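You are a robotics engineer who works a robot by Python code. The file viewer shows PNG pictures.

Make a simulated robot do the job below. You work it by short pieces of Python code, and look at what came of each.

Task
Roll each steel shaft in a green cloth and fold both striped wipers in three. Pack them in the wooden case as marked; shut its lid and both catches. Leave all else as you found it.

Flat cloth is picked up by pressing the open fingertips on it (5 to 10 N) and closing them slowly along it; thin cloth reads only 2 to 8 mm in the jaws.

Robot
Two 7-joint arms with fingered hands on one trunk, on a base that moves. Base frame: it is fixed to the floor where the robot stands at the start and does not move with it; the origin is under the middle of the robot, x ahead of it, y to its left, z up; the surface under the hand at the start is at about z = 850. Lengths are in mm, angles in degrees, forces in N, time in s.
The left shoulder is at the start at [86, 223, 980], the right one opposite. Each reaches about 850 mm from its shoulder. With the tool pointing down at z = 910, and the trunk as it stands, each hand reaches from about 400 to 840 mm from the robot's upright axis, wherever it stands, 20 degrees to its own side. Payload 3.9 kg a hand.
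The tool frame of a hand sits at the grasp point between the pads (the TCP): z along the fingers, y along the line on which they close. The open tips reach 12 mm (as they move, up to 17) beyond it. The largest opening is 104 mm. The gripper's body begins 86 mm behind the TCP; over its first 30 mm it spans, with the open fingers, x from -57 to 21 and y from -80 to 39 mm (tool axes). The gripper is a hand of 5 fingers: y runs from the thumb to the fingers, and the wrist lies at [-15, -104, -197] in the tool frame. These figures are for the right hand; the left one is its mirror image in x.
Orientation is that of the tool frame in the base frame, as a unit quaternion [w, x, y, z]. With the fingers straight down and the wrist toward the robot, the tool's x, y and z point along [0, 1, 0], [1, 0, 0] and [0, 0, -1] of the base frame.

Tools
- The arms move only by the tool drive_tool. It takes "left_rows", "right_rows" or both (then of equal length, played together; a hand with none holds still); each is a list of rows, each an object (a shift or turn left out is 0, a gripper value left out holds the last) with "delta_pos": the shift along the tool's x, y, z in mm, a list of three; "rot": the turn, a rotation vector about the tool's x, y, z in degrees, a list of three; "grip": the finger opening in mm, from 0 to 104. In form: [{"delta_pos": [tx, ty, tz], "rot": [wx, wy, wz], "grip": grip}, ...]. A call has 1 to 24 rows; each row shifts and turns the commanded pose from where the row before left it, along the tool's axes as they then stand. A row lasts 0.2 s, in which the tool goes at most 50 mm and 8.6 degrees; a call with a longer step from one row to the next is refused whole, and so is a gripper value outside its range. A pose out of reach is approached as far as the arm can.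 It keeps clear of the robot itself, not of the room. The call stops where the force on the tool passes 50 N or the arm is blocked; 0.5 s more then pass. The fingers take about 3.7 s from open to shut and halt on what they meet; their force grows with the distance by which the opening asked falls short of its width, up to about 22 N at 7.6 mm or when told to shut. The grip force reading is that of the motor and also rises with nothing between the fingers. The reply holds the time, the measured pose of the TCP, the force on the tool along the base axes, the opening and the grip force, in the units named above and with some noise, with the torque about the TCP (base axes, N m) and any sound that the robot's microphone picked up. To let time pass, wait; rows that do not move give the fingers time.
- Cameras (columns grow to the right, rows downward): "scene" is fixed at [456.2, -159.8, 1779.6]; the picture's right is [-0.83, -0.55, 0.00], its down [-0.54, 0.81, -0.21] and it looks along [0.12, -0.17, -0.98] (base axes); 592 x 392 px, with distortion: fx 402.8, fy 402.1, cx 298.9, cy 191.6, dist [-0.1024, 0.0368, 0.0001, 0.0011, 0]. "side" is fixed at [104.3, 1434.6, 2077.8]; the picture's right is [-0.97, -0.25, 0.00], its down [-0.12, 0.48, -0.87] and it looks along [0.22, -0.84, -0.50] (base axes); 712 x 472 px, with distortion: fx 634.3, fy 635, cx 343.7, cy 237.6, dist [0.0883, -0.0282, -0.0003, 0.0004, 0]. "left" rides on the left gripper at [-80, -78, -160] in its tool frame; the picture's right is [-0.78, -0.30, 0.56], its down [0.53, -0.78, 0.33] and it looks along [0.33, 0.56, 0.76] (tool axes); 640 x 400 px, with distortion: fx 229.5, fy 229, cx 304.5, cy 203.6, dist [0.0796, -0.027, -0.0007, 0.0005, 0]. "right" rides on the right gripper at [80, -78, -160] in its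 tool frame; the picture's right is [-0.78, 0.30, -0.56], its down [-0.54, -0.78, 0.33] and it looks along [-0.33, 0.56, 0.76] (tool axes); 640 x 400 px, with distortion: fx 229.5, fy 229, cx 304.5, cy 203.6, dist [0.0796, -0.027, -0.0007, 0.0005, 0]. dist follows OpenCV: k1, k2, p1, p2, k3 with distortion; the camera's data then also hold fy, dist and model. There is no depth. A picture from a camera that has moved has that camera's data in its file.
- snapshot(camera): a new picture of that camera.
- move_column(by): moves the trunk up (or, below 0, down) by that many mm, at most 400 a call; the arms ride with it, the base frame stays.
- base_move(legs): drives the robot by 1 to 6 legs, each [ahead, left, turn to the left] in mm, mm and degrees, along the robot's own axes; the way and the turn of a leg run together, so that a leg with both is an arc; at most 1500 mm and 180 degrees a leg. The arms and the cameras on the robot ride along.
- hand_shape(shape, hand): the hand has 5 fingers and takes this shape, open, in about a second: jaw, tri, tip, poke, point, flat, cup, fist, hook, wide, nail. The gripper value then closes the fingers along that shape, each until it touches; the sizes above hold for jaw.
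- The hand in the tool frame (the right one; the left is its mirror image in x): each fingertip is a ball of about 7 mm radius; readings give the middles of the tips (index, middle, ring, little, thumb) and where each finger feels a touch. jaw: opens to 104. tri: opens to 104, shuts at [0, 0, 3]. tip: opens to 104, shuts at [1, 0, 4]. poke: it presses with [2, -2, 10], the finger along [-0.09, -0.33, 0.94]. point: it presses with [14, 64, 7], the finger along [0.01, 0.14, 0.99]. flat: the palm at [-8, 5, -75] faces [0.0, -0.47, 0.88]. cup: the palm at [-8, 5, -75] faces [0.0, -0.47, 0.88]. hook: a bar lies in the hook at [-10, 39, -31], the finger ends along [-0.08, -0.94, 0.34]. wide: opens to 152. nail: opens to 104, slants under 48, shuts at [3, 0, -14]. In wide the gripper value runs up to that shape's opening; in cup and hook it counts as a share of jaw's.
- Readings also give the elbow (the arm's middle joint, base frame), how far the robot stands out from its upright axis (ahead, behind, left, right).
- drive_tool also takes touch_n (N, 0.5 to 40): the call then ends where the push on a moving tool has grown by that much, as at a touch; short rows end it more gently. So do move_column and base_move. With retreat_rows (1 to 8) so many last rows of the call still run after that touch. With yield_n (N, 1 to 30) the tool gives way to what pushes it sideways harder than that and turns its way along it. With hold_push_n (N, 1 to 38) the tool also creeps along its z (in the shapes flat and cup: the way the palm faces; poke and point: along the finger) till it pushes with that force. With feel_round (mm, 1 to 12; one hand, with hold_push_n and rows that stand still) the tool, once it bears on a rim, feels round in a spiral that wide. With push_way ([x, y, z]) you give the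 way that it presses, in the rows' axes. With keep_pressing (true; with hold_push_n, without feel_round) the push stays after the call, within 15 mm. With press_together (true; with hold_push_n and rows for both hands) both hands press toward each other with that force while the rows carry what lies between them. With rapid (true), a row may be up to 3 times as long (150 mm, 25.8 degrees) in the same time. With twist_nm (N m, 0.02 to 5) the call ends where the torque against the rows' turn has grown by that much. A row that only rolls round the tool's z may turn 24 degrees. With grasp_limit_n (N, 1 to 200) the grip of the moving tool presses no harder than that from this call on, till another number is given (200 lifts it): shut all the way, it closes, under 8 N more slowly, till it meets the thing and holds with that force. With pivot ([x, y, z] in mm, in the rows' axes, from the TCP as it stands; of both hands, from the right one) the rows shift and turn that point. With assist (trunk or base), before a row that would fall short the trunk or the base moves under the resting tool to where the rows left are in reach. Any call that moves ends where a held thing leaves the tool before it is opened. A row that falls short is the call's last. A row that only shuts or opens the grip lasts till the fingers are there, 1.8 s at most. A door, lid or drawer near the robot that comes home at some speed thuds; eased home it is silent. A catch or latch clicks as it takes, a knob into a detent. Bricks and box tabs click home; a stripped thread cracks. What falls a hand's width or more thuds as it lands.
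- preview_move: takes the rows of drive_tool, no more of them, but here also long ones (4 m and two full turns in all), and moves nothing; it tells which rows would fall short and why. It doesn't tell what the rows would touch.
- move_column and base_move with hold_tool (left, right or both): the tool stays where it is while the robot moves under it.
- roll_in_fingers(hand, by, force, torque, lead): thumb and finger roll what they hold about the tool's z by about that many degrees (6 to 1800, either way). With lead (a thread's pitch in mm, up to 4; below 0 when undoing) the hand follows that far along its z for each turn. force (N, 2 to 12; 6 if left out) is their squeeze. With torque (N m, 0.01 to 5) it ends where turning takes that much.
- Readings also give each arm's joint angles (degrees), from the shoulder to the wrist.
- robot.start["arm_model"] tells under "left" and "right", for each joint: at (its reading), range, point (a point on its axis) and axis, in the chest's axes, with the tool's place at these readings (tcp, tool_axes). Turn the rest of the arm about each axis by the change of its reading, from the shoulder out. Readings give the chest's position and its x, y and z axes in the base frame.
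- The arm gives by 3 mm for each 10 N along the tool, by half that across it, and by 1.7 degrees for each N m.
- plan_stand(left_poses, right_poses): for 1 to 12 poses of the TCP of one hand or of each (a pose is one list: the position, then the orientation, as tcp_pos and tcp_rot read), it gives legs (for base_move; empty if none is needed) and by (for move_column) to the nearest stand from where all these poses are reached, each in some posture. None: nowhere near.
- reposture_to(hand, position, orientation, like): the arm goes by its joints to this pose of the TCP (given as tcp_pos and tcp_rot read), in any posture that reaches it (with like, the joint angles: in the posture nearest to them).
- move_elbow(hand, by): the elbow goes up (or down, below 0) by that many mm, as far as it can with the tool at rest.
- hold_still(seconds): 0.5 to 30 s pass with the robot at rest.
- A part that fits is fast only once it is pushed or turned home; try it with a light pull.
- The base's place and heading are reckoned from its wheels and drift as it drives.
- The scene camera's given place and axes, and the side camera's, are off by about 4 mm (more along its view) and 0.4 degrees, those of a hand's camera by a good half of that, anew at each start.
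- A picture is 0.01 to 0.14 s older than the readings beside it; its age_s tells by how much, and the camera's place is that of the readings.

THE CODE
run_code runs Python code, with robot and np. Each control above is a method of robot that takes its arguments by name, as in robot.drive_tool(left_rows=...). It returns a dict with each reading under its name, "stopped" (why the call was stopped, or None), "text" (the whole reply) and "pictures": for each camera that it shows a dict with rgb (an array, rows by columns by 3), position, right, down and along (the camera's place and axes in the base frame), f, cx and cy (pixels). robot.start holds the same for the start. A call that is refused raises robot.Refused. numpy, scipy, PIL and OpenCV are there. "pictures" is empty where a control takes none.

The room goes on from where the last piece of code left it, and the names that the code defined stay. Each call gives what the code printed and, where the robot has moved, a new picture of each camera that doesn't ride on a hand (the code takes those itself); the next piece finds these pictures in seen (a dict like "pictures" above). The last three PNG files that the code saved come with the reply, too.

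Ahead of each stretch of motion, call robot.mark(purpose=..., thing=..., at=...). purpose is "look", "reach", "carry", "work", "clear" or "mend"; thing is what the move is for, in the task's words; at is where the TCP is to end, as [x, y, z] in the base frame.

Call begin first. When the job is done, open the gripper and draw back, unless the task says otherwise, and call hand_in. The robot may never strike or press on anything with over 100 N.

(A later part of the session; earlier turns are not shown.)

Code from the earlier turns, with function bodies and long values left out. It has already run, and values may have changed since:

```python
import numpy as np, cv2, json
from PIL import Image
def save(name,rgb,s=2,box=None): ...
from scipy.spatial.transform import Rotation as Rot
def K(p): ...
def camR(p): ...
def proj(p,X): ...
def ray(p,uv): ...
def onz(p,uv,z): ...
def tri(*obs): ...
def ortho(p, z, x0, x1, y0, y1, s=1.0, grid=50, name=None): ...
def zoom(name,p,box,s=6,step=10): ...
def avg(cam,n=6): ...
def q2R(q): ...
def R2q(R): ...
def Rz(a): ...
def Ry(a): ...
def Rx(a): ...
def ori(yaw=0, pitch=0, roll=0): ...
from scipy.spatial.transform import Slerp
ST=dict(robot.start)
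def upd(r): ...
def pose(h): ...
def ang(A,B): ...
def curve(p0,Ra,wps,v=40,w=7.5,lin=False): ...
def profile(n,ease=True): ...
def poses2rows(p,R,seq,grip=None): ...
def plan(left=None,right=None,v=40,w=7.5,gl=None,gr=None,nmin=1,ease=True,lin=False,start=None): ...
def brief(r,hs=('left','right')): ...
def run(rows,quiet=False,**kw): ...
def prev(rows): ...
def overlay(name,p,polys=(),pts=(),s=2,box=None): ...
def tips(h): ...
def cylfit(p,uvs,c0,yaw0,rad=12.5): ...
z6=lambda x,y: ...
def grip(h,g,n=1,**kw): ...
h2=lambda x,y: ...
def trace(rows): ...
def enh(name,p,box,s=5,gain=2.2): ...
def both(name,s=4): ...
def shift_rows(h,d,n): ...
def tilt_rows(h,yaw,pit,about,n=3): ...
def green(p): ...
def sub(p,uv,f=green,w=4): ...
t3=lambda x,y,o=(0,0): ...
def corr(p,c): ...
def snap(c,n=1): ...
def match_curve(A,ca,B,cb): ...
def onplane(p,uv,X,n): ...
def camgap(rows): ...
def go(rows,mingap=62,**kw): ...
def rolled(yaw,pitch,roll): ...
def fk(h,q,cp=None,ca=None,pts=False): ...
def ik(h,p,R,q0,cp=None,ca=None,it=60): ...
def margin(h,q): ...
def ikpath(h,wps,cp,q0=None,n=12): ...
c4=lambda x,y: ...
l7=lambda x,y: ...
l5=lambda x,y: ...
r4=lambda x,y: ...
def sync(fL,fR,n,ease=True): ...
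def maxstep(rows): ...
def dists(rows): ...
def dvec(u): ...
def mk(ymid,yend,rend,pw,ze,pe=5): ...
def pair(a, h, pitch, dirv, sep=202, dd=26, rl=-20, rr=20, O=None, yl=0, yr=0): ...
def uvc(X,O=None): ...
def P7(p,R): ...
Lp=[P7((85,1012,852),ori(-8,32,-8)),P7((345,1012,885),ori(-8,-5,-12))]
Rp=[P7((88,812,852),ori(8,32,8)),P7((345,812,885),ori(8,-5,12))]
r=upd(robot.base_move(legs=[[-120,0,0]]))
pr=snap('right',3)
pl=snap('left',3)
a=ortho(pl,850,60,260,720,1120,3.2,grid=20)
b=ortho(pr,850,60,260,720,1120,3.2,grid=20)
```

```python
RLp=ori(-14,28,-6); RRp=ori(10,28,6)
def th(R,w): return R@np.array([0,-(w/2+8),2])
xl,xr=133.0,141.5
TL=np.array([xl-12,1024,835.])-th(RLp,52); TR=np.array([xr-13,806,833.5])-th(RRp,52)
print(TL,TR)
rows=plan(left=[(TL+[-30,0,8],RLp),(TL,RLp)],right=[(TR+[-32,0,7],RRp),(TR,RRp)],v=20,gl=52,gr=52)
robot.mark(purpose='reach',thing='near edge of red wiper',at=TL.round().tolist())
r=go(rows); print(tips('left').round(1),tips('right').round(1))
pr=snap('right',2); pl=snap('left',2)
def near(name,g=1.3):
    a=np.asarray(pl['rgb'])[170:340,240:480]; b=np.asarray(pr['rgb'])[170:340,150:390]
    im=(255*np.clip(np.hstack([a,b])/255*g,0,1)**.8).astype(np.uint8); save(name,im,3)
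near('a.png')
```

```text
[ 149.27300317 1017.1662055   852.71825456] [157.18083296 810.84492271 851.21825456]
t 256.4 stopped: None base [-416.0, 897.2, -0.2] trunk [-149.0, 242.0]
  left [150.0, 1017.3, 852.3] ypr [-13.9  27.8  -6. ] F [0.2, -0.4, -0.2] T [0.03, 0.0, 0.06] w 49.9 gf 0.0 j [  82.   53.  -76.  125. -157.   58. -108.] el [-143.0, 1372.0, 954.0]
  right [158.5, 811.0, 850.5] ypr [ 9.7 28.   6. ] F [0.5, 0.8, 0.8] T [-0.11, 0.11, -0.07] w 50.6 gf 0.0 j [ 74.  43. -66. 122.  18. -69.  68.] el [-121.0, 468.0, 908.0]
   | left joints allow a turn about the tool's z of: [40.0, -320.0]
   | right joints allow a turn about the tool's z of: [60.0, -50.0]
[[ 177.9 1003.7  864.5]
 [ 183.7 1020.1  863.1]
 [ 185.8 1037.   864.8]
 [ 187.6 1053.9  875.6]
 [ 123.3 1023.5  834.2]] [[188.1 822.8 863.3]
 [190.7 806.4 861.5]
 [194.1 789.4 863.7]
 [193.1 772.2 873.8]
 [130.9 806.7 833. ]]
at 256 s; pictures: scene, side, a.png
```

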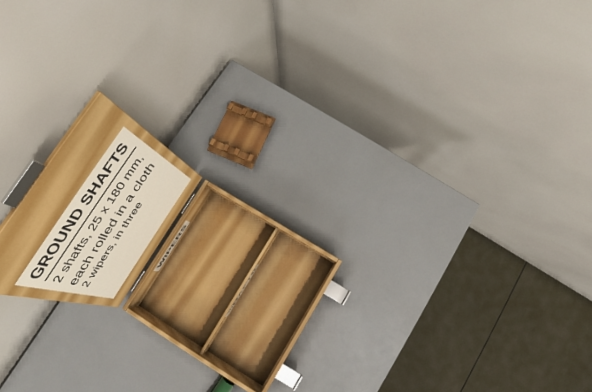

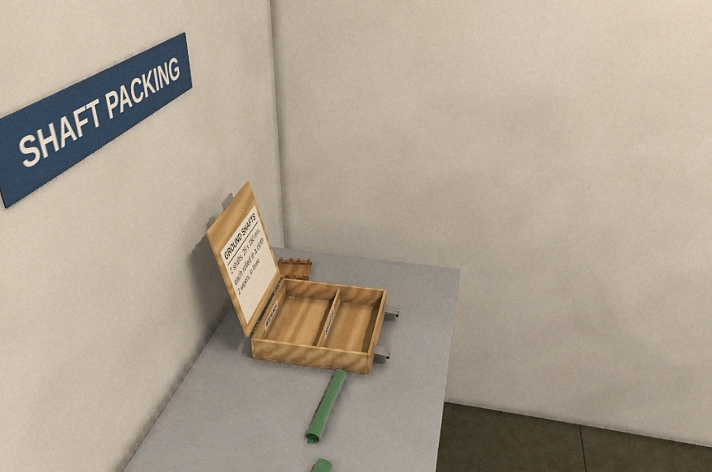

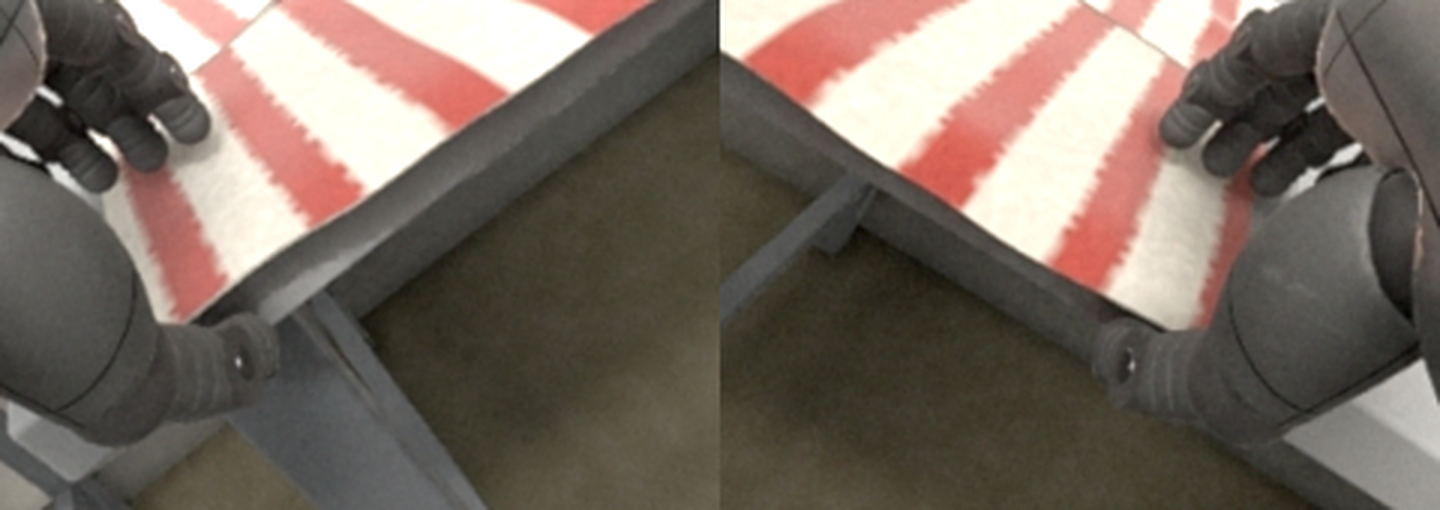

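```python
robot.mark(purpose='work',thing='near edge of red wiper',at=[137,1017,847])
r=run({'left_rows':shift_rows('left',(0,0,-8),6)},touch_n=2.5)
r=run({'left_rows':shift_rows('left',(-13,0,0),3)})
print(tips('left').round(1))
pr=snap('right',2); pl=snap('left',2); near('a.png')
```

```text
t 258.3 stopped: stopped in row 6 (left hand): the force on the tool changed by as much as was asked; the commanded pose now lies on the row's line, as far along as the tool got base [-416.0, 897.2, -0.2] trunk [-149.0, 243.0]
  left [149.8, 1016.6, 847.2] ypr [-13.8  28.1  -6. ] F [0.1, 0.0, 1.0] T [0.02, -0.04, 0.06] w 50.4 gf 0.1 j [  81.   53.  -76.  125. -158.   58. -108.] el [-144.0, 1372.0, 950.0]
   | left joints allow a turn about the tool's z of: [40.0, -320.0]
t 259.3 stopped: None base [-415.9, 897.2, -0.2] trunk [-149.0, 243.0]
  left [136.7, 1017.5, 847.2] ypr [-13.9  28.   -6. ] F [0.5, -0.7, 0.6] T [0.04, -0.01, 0.03] w 51.8 gf 0.0 j [  81.   54.  -76.  127. -159.   59. -107.] el [-149.0, 1376.0, 950.0]
   | left joints allow a turn about the tool's z of: [40.0, -320.0]
[[ 164.5 1003.9  859.5]
 [ 170.4 1020.3  858.2]
 [ 172.4 1037.1  859.9]
 [ 174.2 1054.1  870.6]
 [ 109.  1023.4  828.8]]
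at 259 s; pictures: scene, side, a.png
```

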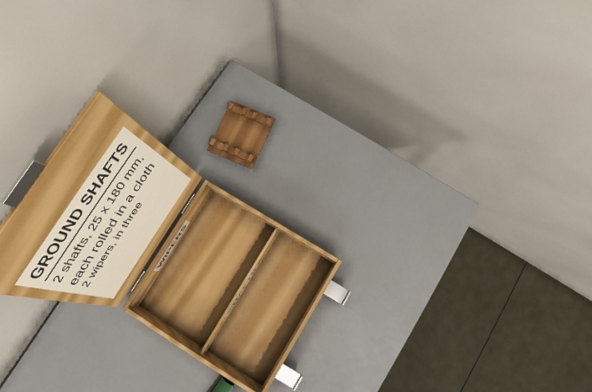

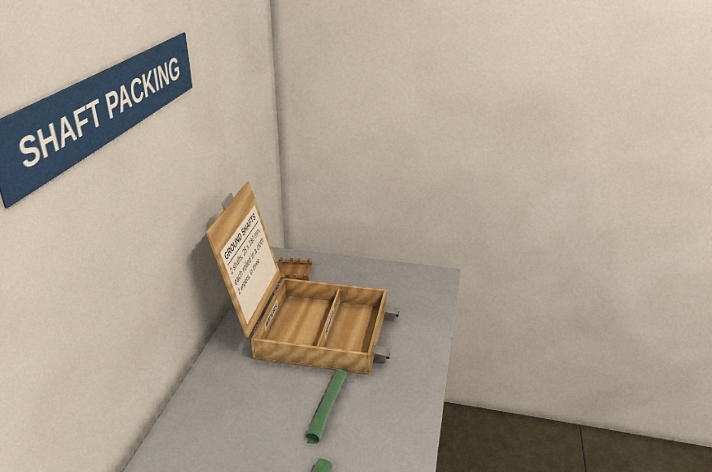

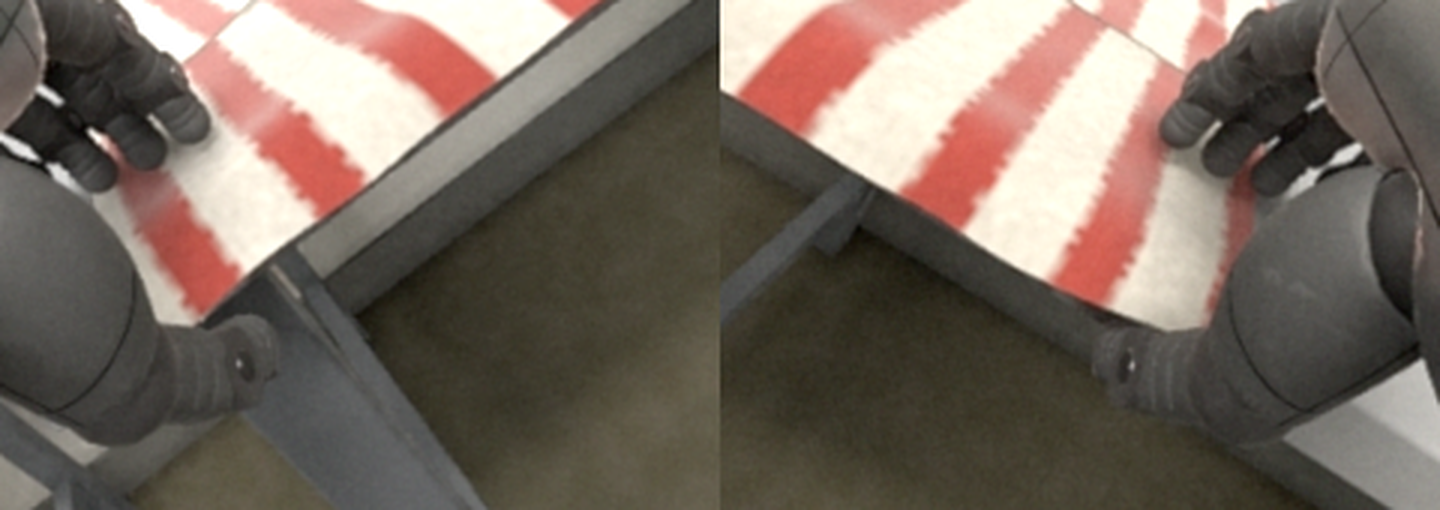

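```python
def rows_from(h,poses,grips=None):
    rr=poses2rows(*pose(h),poses,None)
    if grips is not None:
        for x,g in zip(rr,grips):
            if g is not None: x['grip']=float(g)
    return rr
RL=pose('left')[1]; RR=pose('right')[1]
pathL=[(114,833),(121,838),(123.5,848),(127,857),(133,862)]; pathR=[(131,835),(131.5,841),(132.5,849),(136,857),(141,862)]
ws=[52]*5+[47,42,37,32,27,22,17,12,6,0,0,0]
def seq(path,y,R,fin):
    t=[np.array([x,y,z],float) for x,z in path]; e=t[-1].copy(); f=np.array([fin[0],y,fin[1]],float)
    for w in ws[5:]: t.append(e+(f-e)*(52-w)/52)
    return [(a-th(R,w),R) for a,w in zip(t,ws)]
gr_=[None]*5+ws[5:]
rows={'left_rows':rows_from('left',seq(pathL,1023,RL,(142,867)),gr_),'right_rows':rows_from('right',seq(pathR,807,RR,(153,867)),gr_)}
robot.mark(purpose='reach',thing='near corners of red wiper',at=[149,1021,872])
r=go(rows,grasp_limit_n=10); print(tips('left').round(1),tips('right').round(1))
pr=snap('right',2); pl=snap('left',2); near('a.png',1.0); both('b.png')
```

```text
t 263.2 stopped: None base [-416.0, 897.2, -0.2] trunk [-149.0, 243.0]
  left [148.7, 1021.2, 872.6] ypr [-13.9  28.   -6. ] F [0.3, -0.4, -0.3] T [0.03, 0.0, 0.05] w 0.0 gf 10.5 j [  84.   54.  -74.  126. -153.   59. -110.] el [-144.0, 1375.0, 962.0]
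  right [158.8, 807.7, 872.0] ypr [ 9.7 28.   6. ] F [0.2, 0.5, 0.6] T [-0.07, 0.07, -0.07] w 0.0 gf 10.0 j [ 76.  43. -64. 123.  22. -70.  67.] el [-118.0, 466.0, 917.0]
   | left_mean force: [0.28, -0.45, -0.32]
   | right_mean force: [0.2, 0.39, 0.49]
   | left joints allow a turn about the tool's z of: [40.0, -320.0]
   | right joints allow a turn about the tool's z of: [100.0, -230.0]
[[ 151.7 1013.2  871.1]
 [ 156.  1030.2  869.5]
 [ 156.2 1047.   870. ]
 [ 157.  1065.1  879.9]
 [ 141.7 1021.9  864.2]] [[162.7 816.6 870.6]
 [165.5 798.8 867.7]
 [164.2 781.8 869.5]
 [163.2 764.4 879.1]
 [152.3 807.1 863.5]]
at 264 s; pictures: scene, side, a.png, b.png
```

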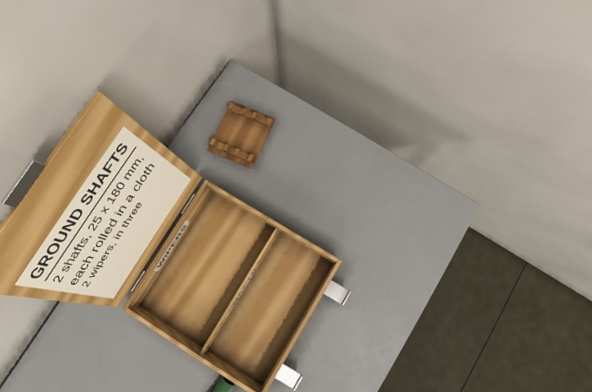

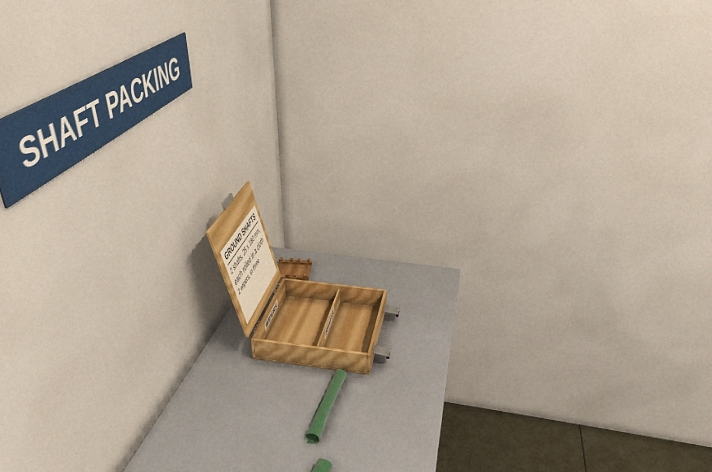

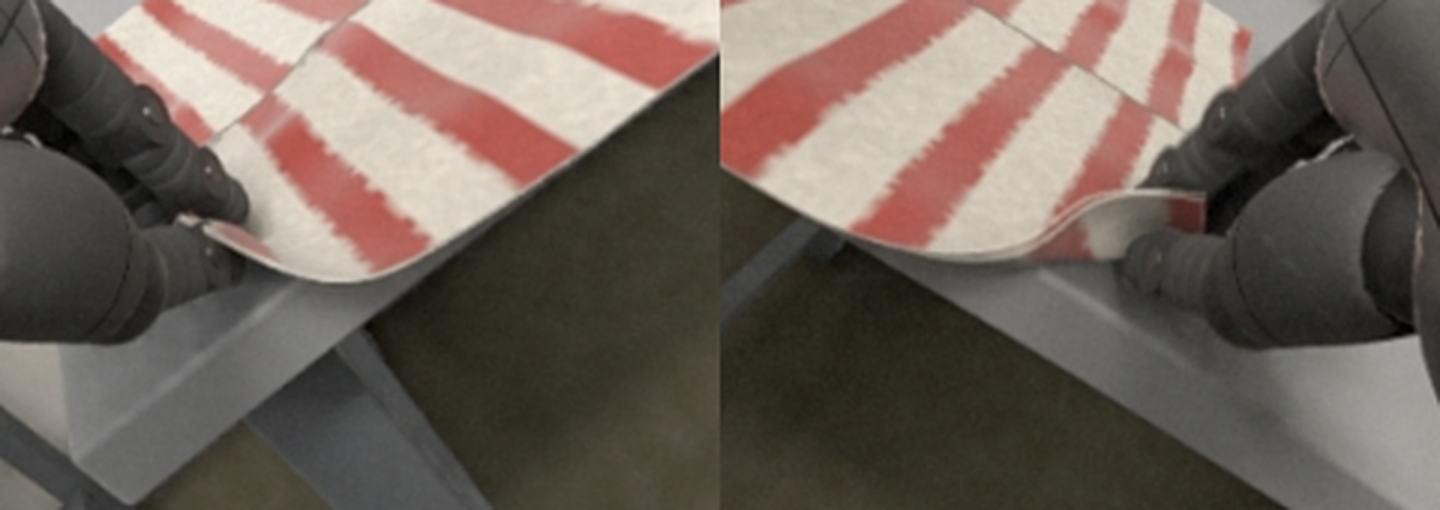

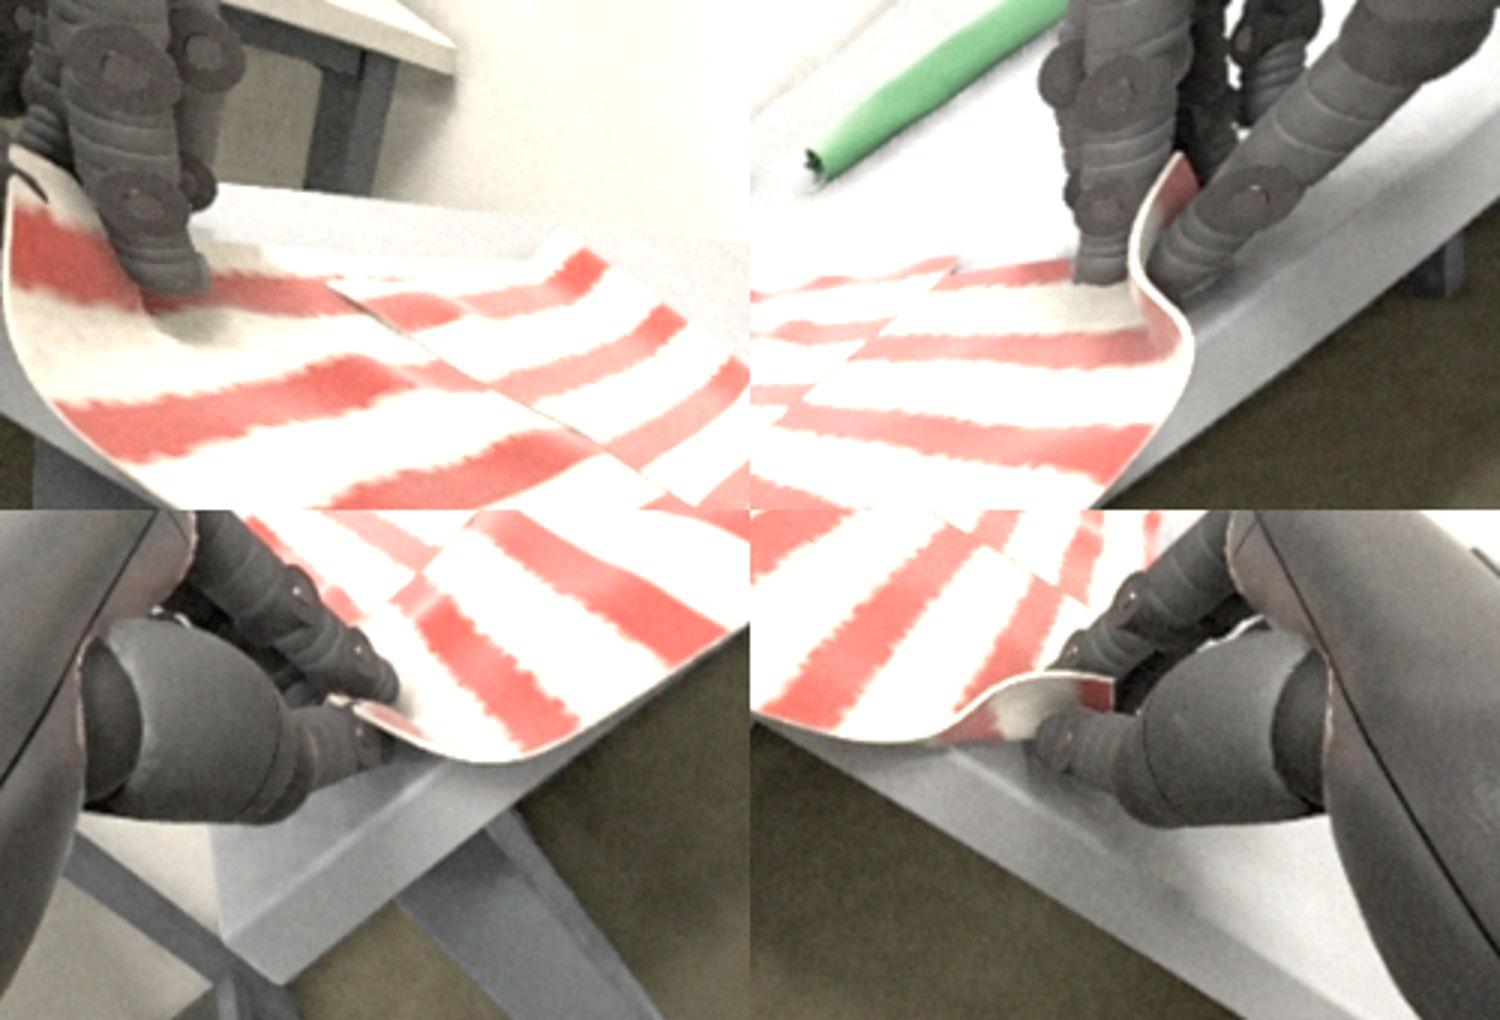

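```python
a=ortho(pl,854,90,430,740,1100,2,grid=25); b=ortho(pr,854,90,430,740,1100,2,grid=25)
Image.fromarray(np.hstack([a,b])).save('c.png'); save('a.png',pl['rgb'],2); save('b.png',pr['rgb'],2)
```

```text
at 264 s; pictures: c.png, a.png, b.png
```

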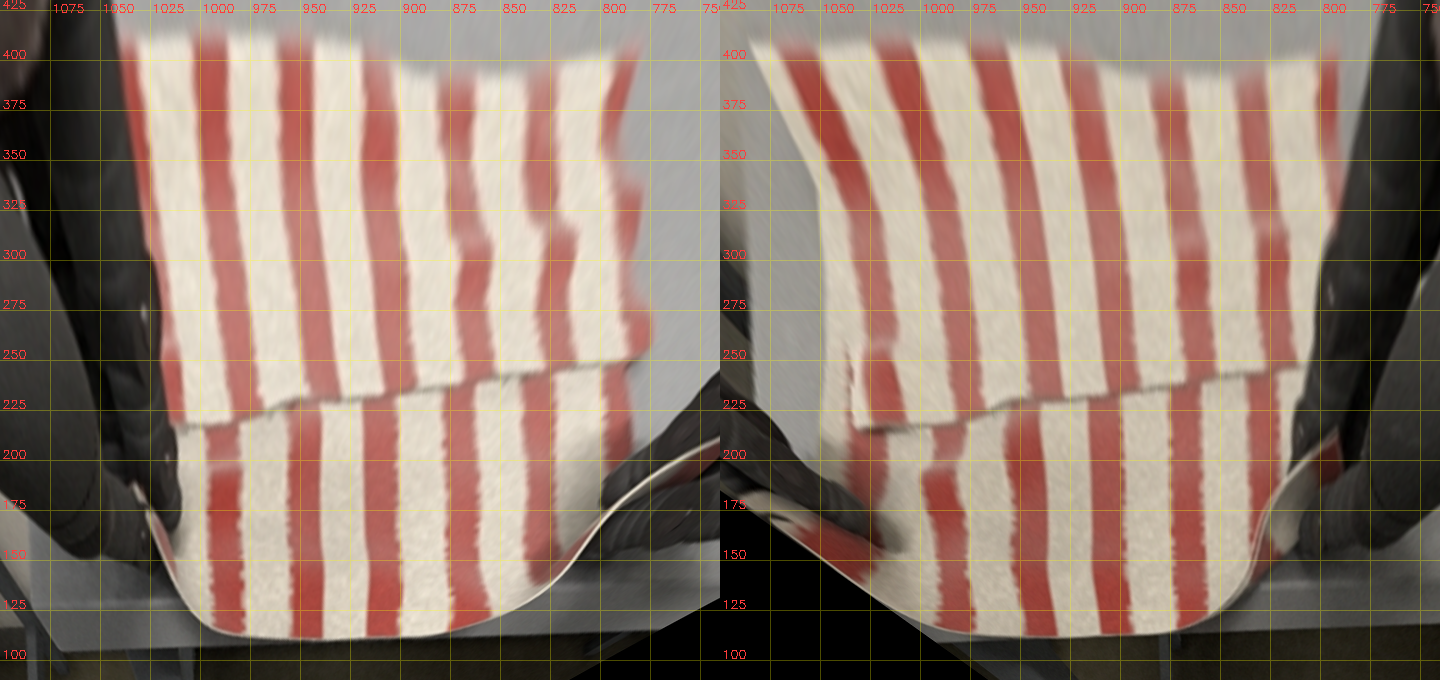

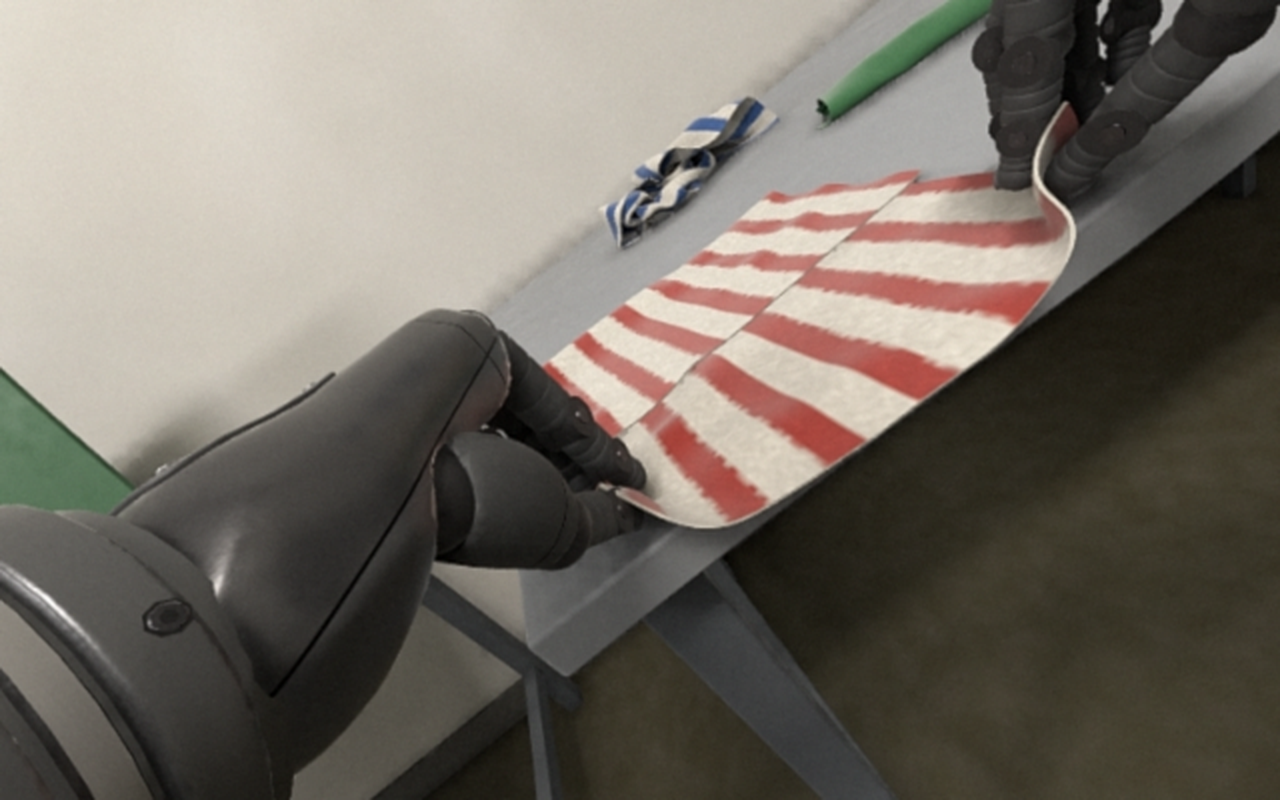

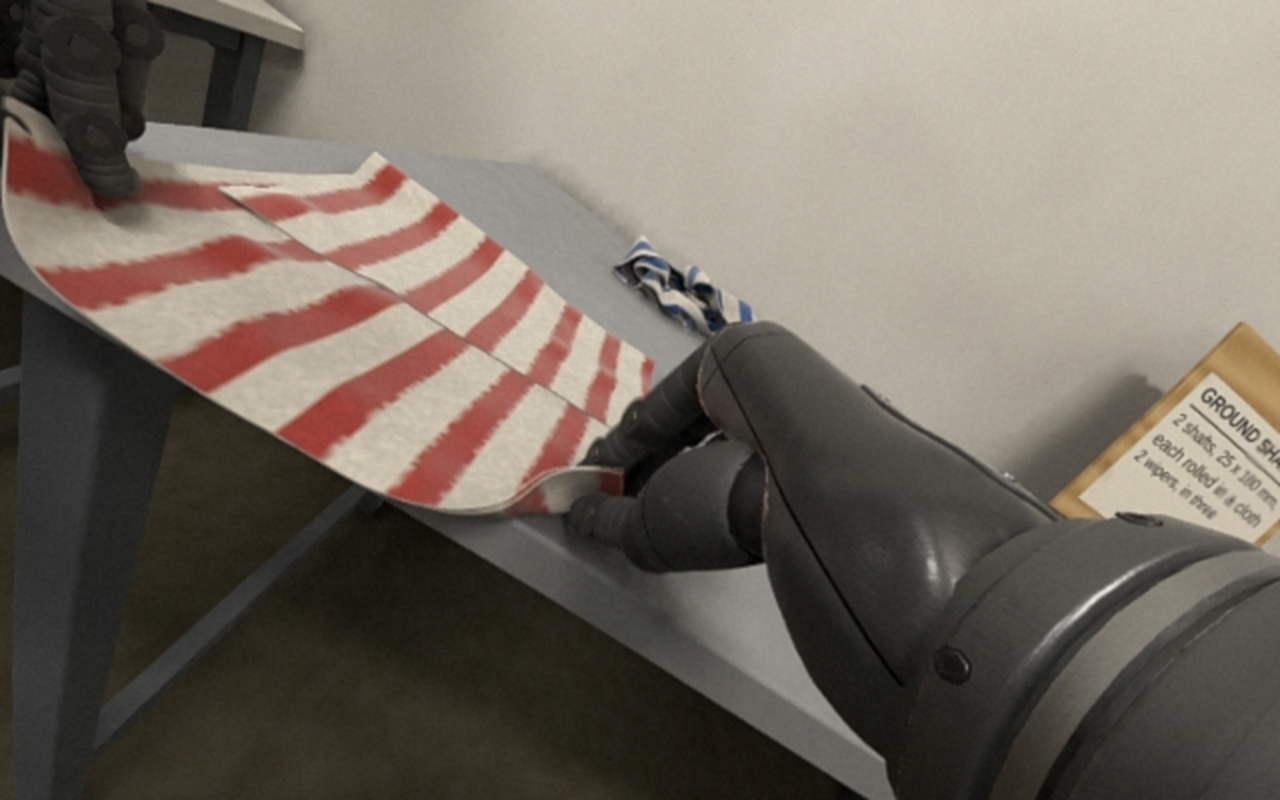

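```python
pL=pose('left')[0]; pR=pose('right')[0]
def arc(p0,dx,prof): return [np.array([p0[0]+dx*f,p0[1]+dx*f*0.052,z]) for f,z in prof]
prof=[(0.19,918),(0.54,940),(0.86,916),(1,882)]
oL=[ori(-10,22,-7),ori(-6,12,-8),ori(-2,4,-8),ori(0,0,-8)]; oR=[ori(8,22,7),ori(6,12,8),ori(5,4,8),ori(5,0,8)]
rows=plan(left=list(zip(arc(pL,163,prof),oL)),right=list(zip(arc(pR,171,prof),oR)),v=20)
robot.mark(purpose='work',thing='red striped wiper (second fold)',at=[312,1030,882])
r=go(rows)
pr=snap('right',2); pl=snap('left',2); save('a.png',pl['rgb'],2); save('b.png',pr['rgb'],2)
a=ortho(pl,860,150,430,740,1100,2,grid=25); b=ortho(pr,860,150,430,740,1100,2,grid=25)
Image.fromarray(np.hstack([a,b])).save('c.png')
```

```text
t 267.4 stopped: None base [-416.0, 897.2, -0.2] trunk [-149.0, 243.0]
  left [311.6, 1029.7, 882.1] ypr [-0.2  0.3 -7.9] F [0.0, -0.7, 0.1] T [0.1, 0.02, 0.06] w 0.0 gf 10.0 j [ 100.   25.  -74.   65. -117.   69. -137.] el [-41.0, 1242.0, 1015.0]
  right [330.1, 817.1, 882.4] ypr [5.2 0.  8. ] F [0.5, 0.0, 0.4] T [-0.02, 0.09, 0.02] w 0.0 gf 10.0 j [ 96.  14. -63.  52.  57. -71.  32.] el [-26.0, 616.0, 999.0]
   | left joints allow a turn about the tool's z of: [20.0, -60.0]
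   | right joints allow a turn about the tool's z of: [50.0, -40.0]
at 267 s; pictures: scene, side, a.png, b.png, c.png
```

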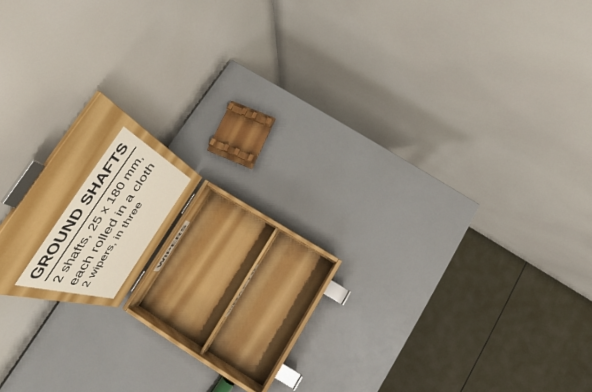

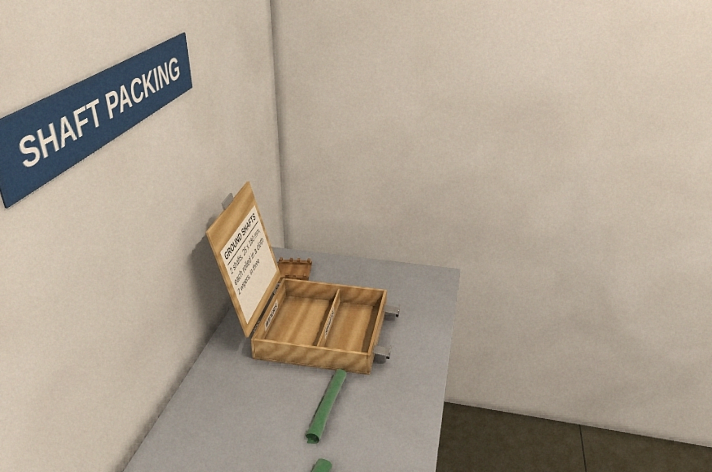

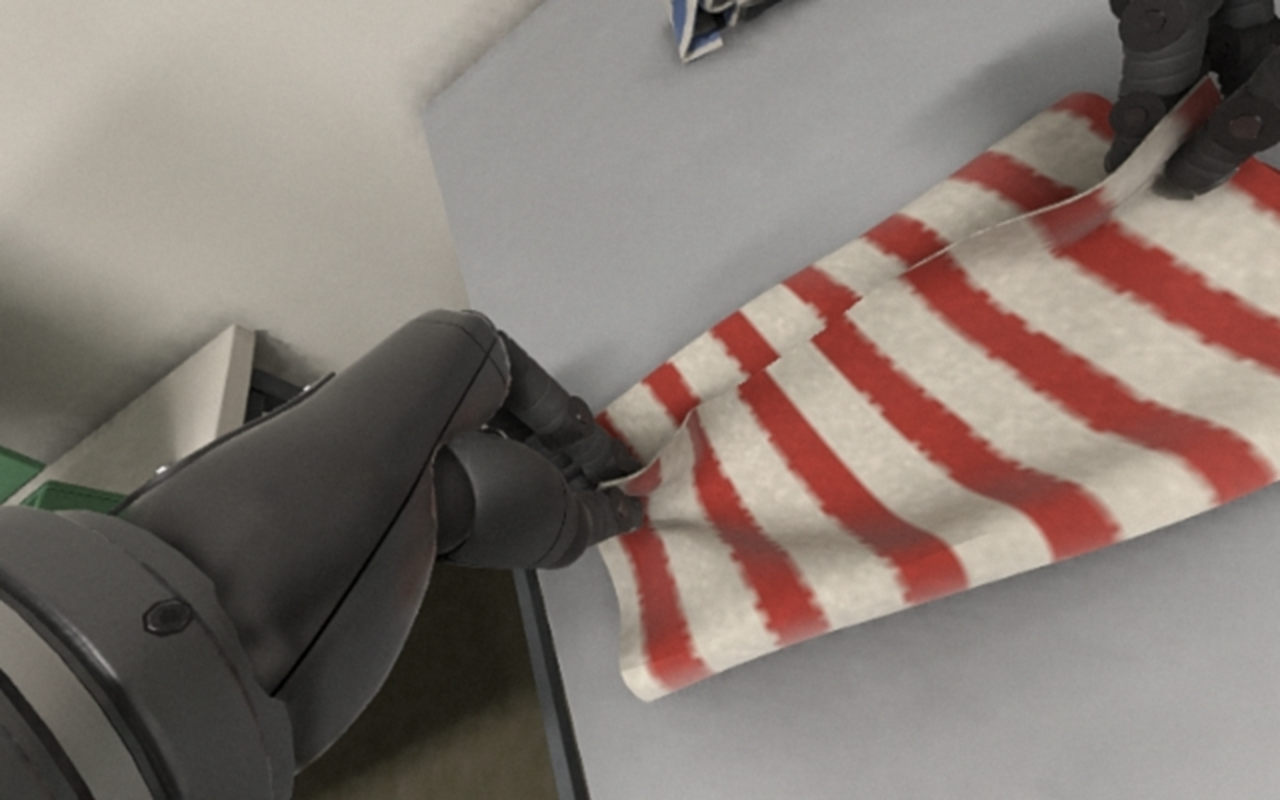

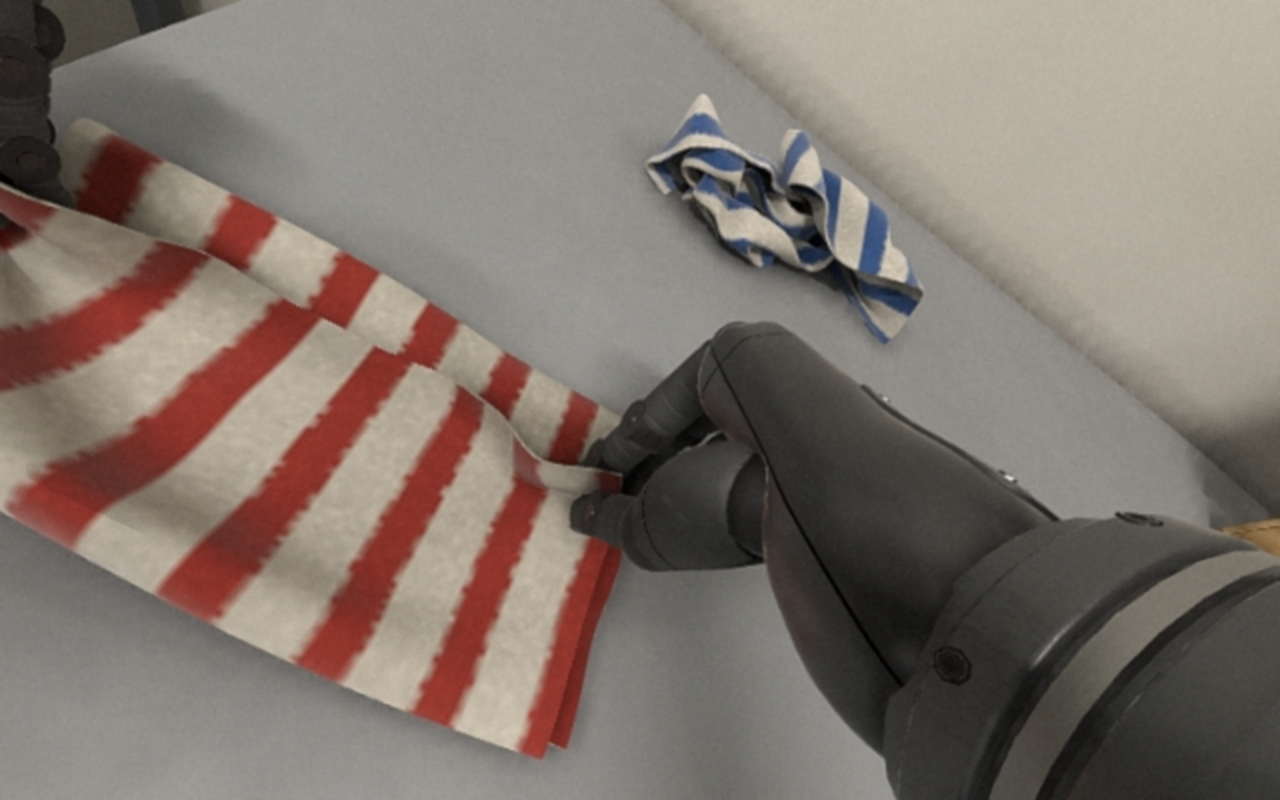

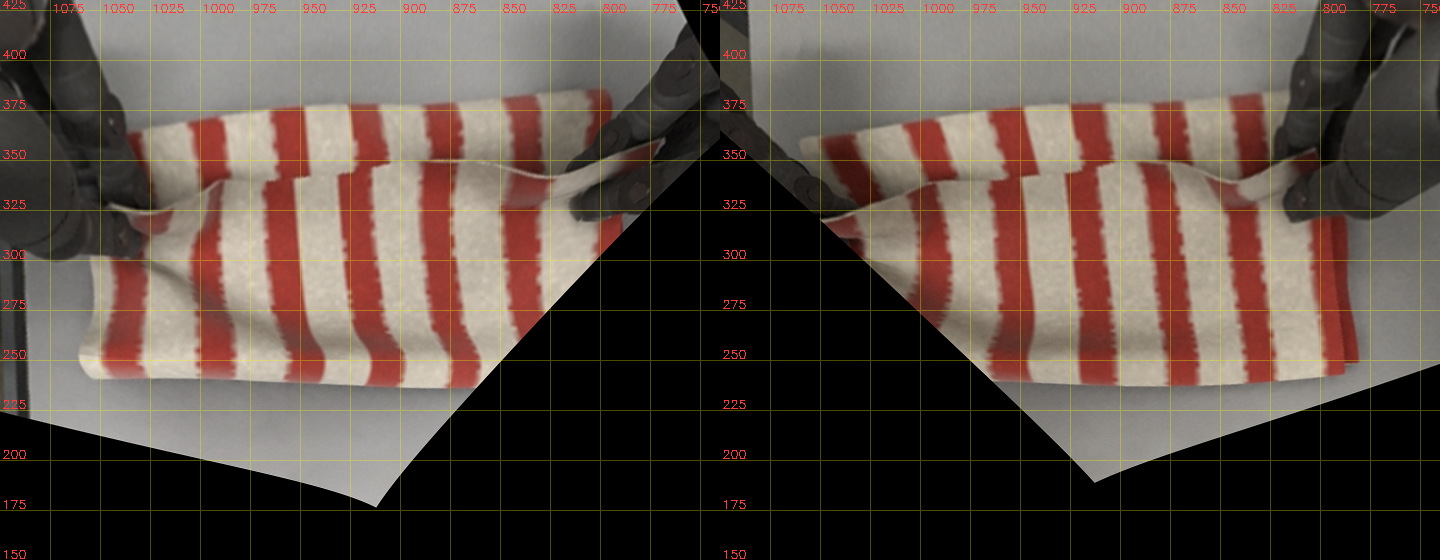

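```python
rows={'left_rows':shift_rows('left',(3,0,-2),2)+shift_rows('left',(3,0,3),3)+shift_rows('left',(12,0,30),3)+shift_rows('left',(16,0,45),2),
      'right_rows':shift_rows('right',(9,0,-2),2)+shift_rows('right',(3,0,3),3)+shift_rows('right',(12,0,30),3)+shift_rows('right',(16,0,45),2)}
for k in rows: rows[k][2]['grip']=44.0
robot.mark(purpose='clear',thing='red striped wiper',at=[345,1030,958])
r=go(rows)
pr=snap('right',3); pl=snap('left',3); save('a.png',pl['rgb'],2); save('b.png',pr['rgb'],2)
a=ortho(pl,860,180,430,740,1100,2,grid=25); b=ortho(pr,860,180,430,740,1100,2,grid=25)
Image.fromarray(np.hstack([a,b])).save('c.png'); BL2,BR2=pl,pr
```

```text
NOT RUN: gap 107 ['right hand would fall short: row 10 (row 10: joint 4 at its end (1 is at the shoulder); short by 8.0 mm and 0.0 degrees; the last pose is in reach with the trunk moved by -50.0 mm; with assist the robot looks for a place from which the rows are in reach)']
Traceback (most recent call last):
  File "code110", line 5, in <module>
    r=go(rows)
  File "code67", line 11, in go
    print('NOT RUN: gap',g,[x for x in t if 'fingertips' not in x]); raise RuntimeError('check')
                                                                     ^^^^^^^^^^^^^^^^^^^^^^^^^^^
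RuntimeError: check
at 267 s; pictures: scene, side
```

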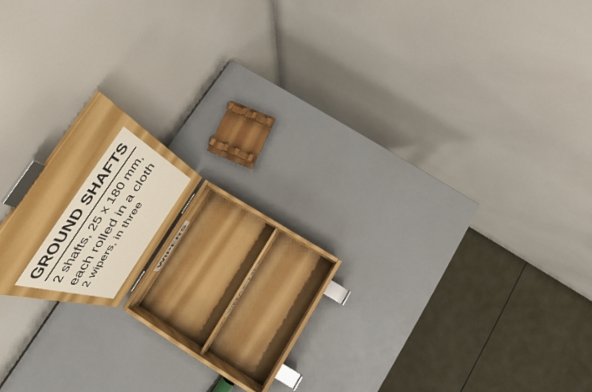

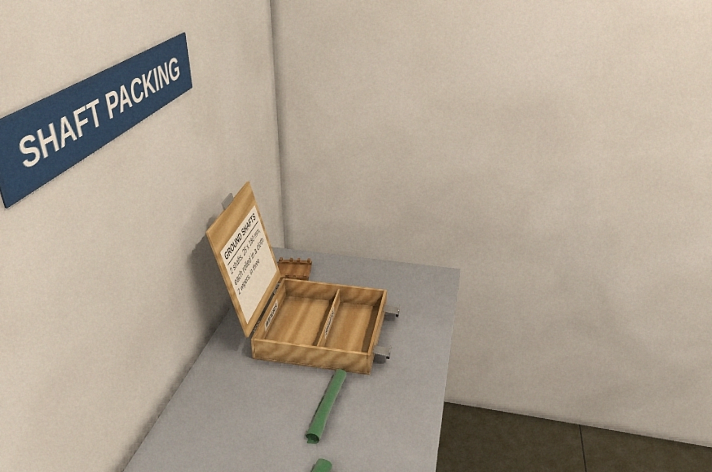

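```python
rows={'left_rows':shift_rows('left',(3,0,-2),2)+shift_rows('left',(3,0,3),3)+shift_rows('left',(6,0,30),3)+shift_rows('left',(-4,0,45),2),
      'right_rows':shift_rows('right',(9,0,-2),2)+shift_rows('right',(3,0,3),3)+shift_rows('right',(6,0,30),3)+shift_rows('right',(-8,0,45),2)}
for k in rows: rows[k][2]['grip']=44.0
robot.mark(purpose='clear',thing='red striped wiper',at=[320,1030,958])
r=go(rows)
pr=snap('right',3); pl=snap('left',3); save('a.png',pl['rgb'],2); save('b.png',pr['rgb'],2)
a=ortho(pl,860,180,430,740,1100,2,grid=25); b=ortho(pr,860,180,430,740,1100,2,grid=25)
Image.fromarray(np.hstack([a,b])).save('c.png'); BL2,BR2=pl,pr
```

```text
t 270.5 stopped: None base [-416.0, 897.2, -0.2] trunk [-149.0, 243.0]
  left [319.9, 1029.4, 957.9] ypr [-0.2 -0.2 -8.2] F [0.1, -0.3, -0.2] T [0.05, 0.02, 0.03] w 42.8 gf 0.1 j [ 107.   21.  -72.   56. -112.   74. -143.] el [-35.0, 1220.0, 1057.0]
  right [339.6, 816.3, 958.9] ypr [5.1 0.  8.1] F [0.5, 0.2, 0.3] T [-0.04, 0.09, 0.0] w 44.2 gf 0.0 j [105.   9. -59.  41.  59. -75.  26.] el [-22.0, 644.0, 1048.0]
   | left joints allow a turn about the tool's z of: [20.0, -50.0]
   | right joints allow a turn about the tool's z of: [40.0, -30.0]
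at 270 s; pictures: scene, side, a.png, b.png, c.png
```

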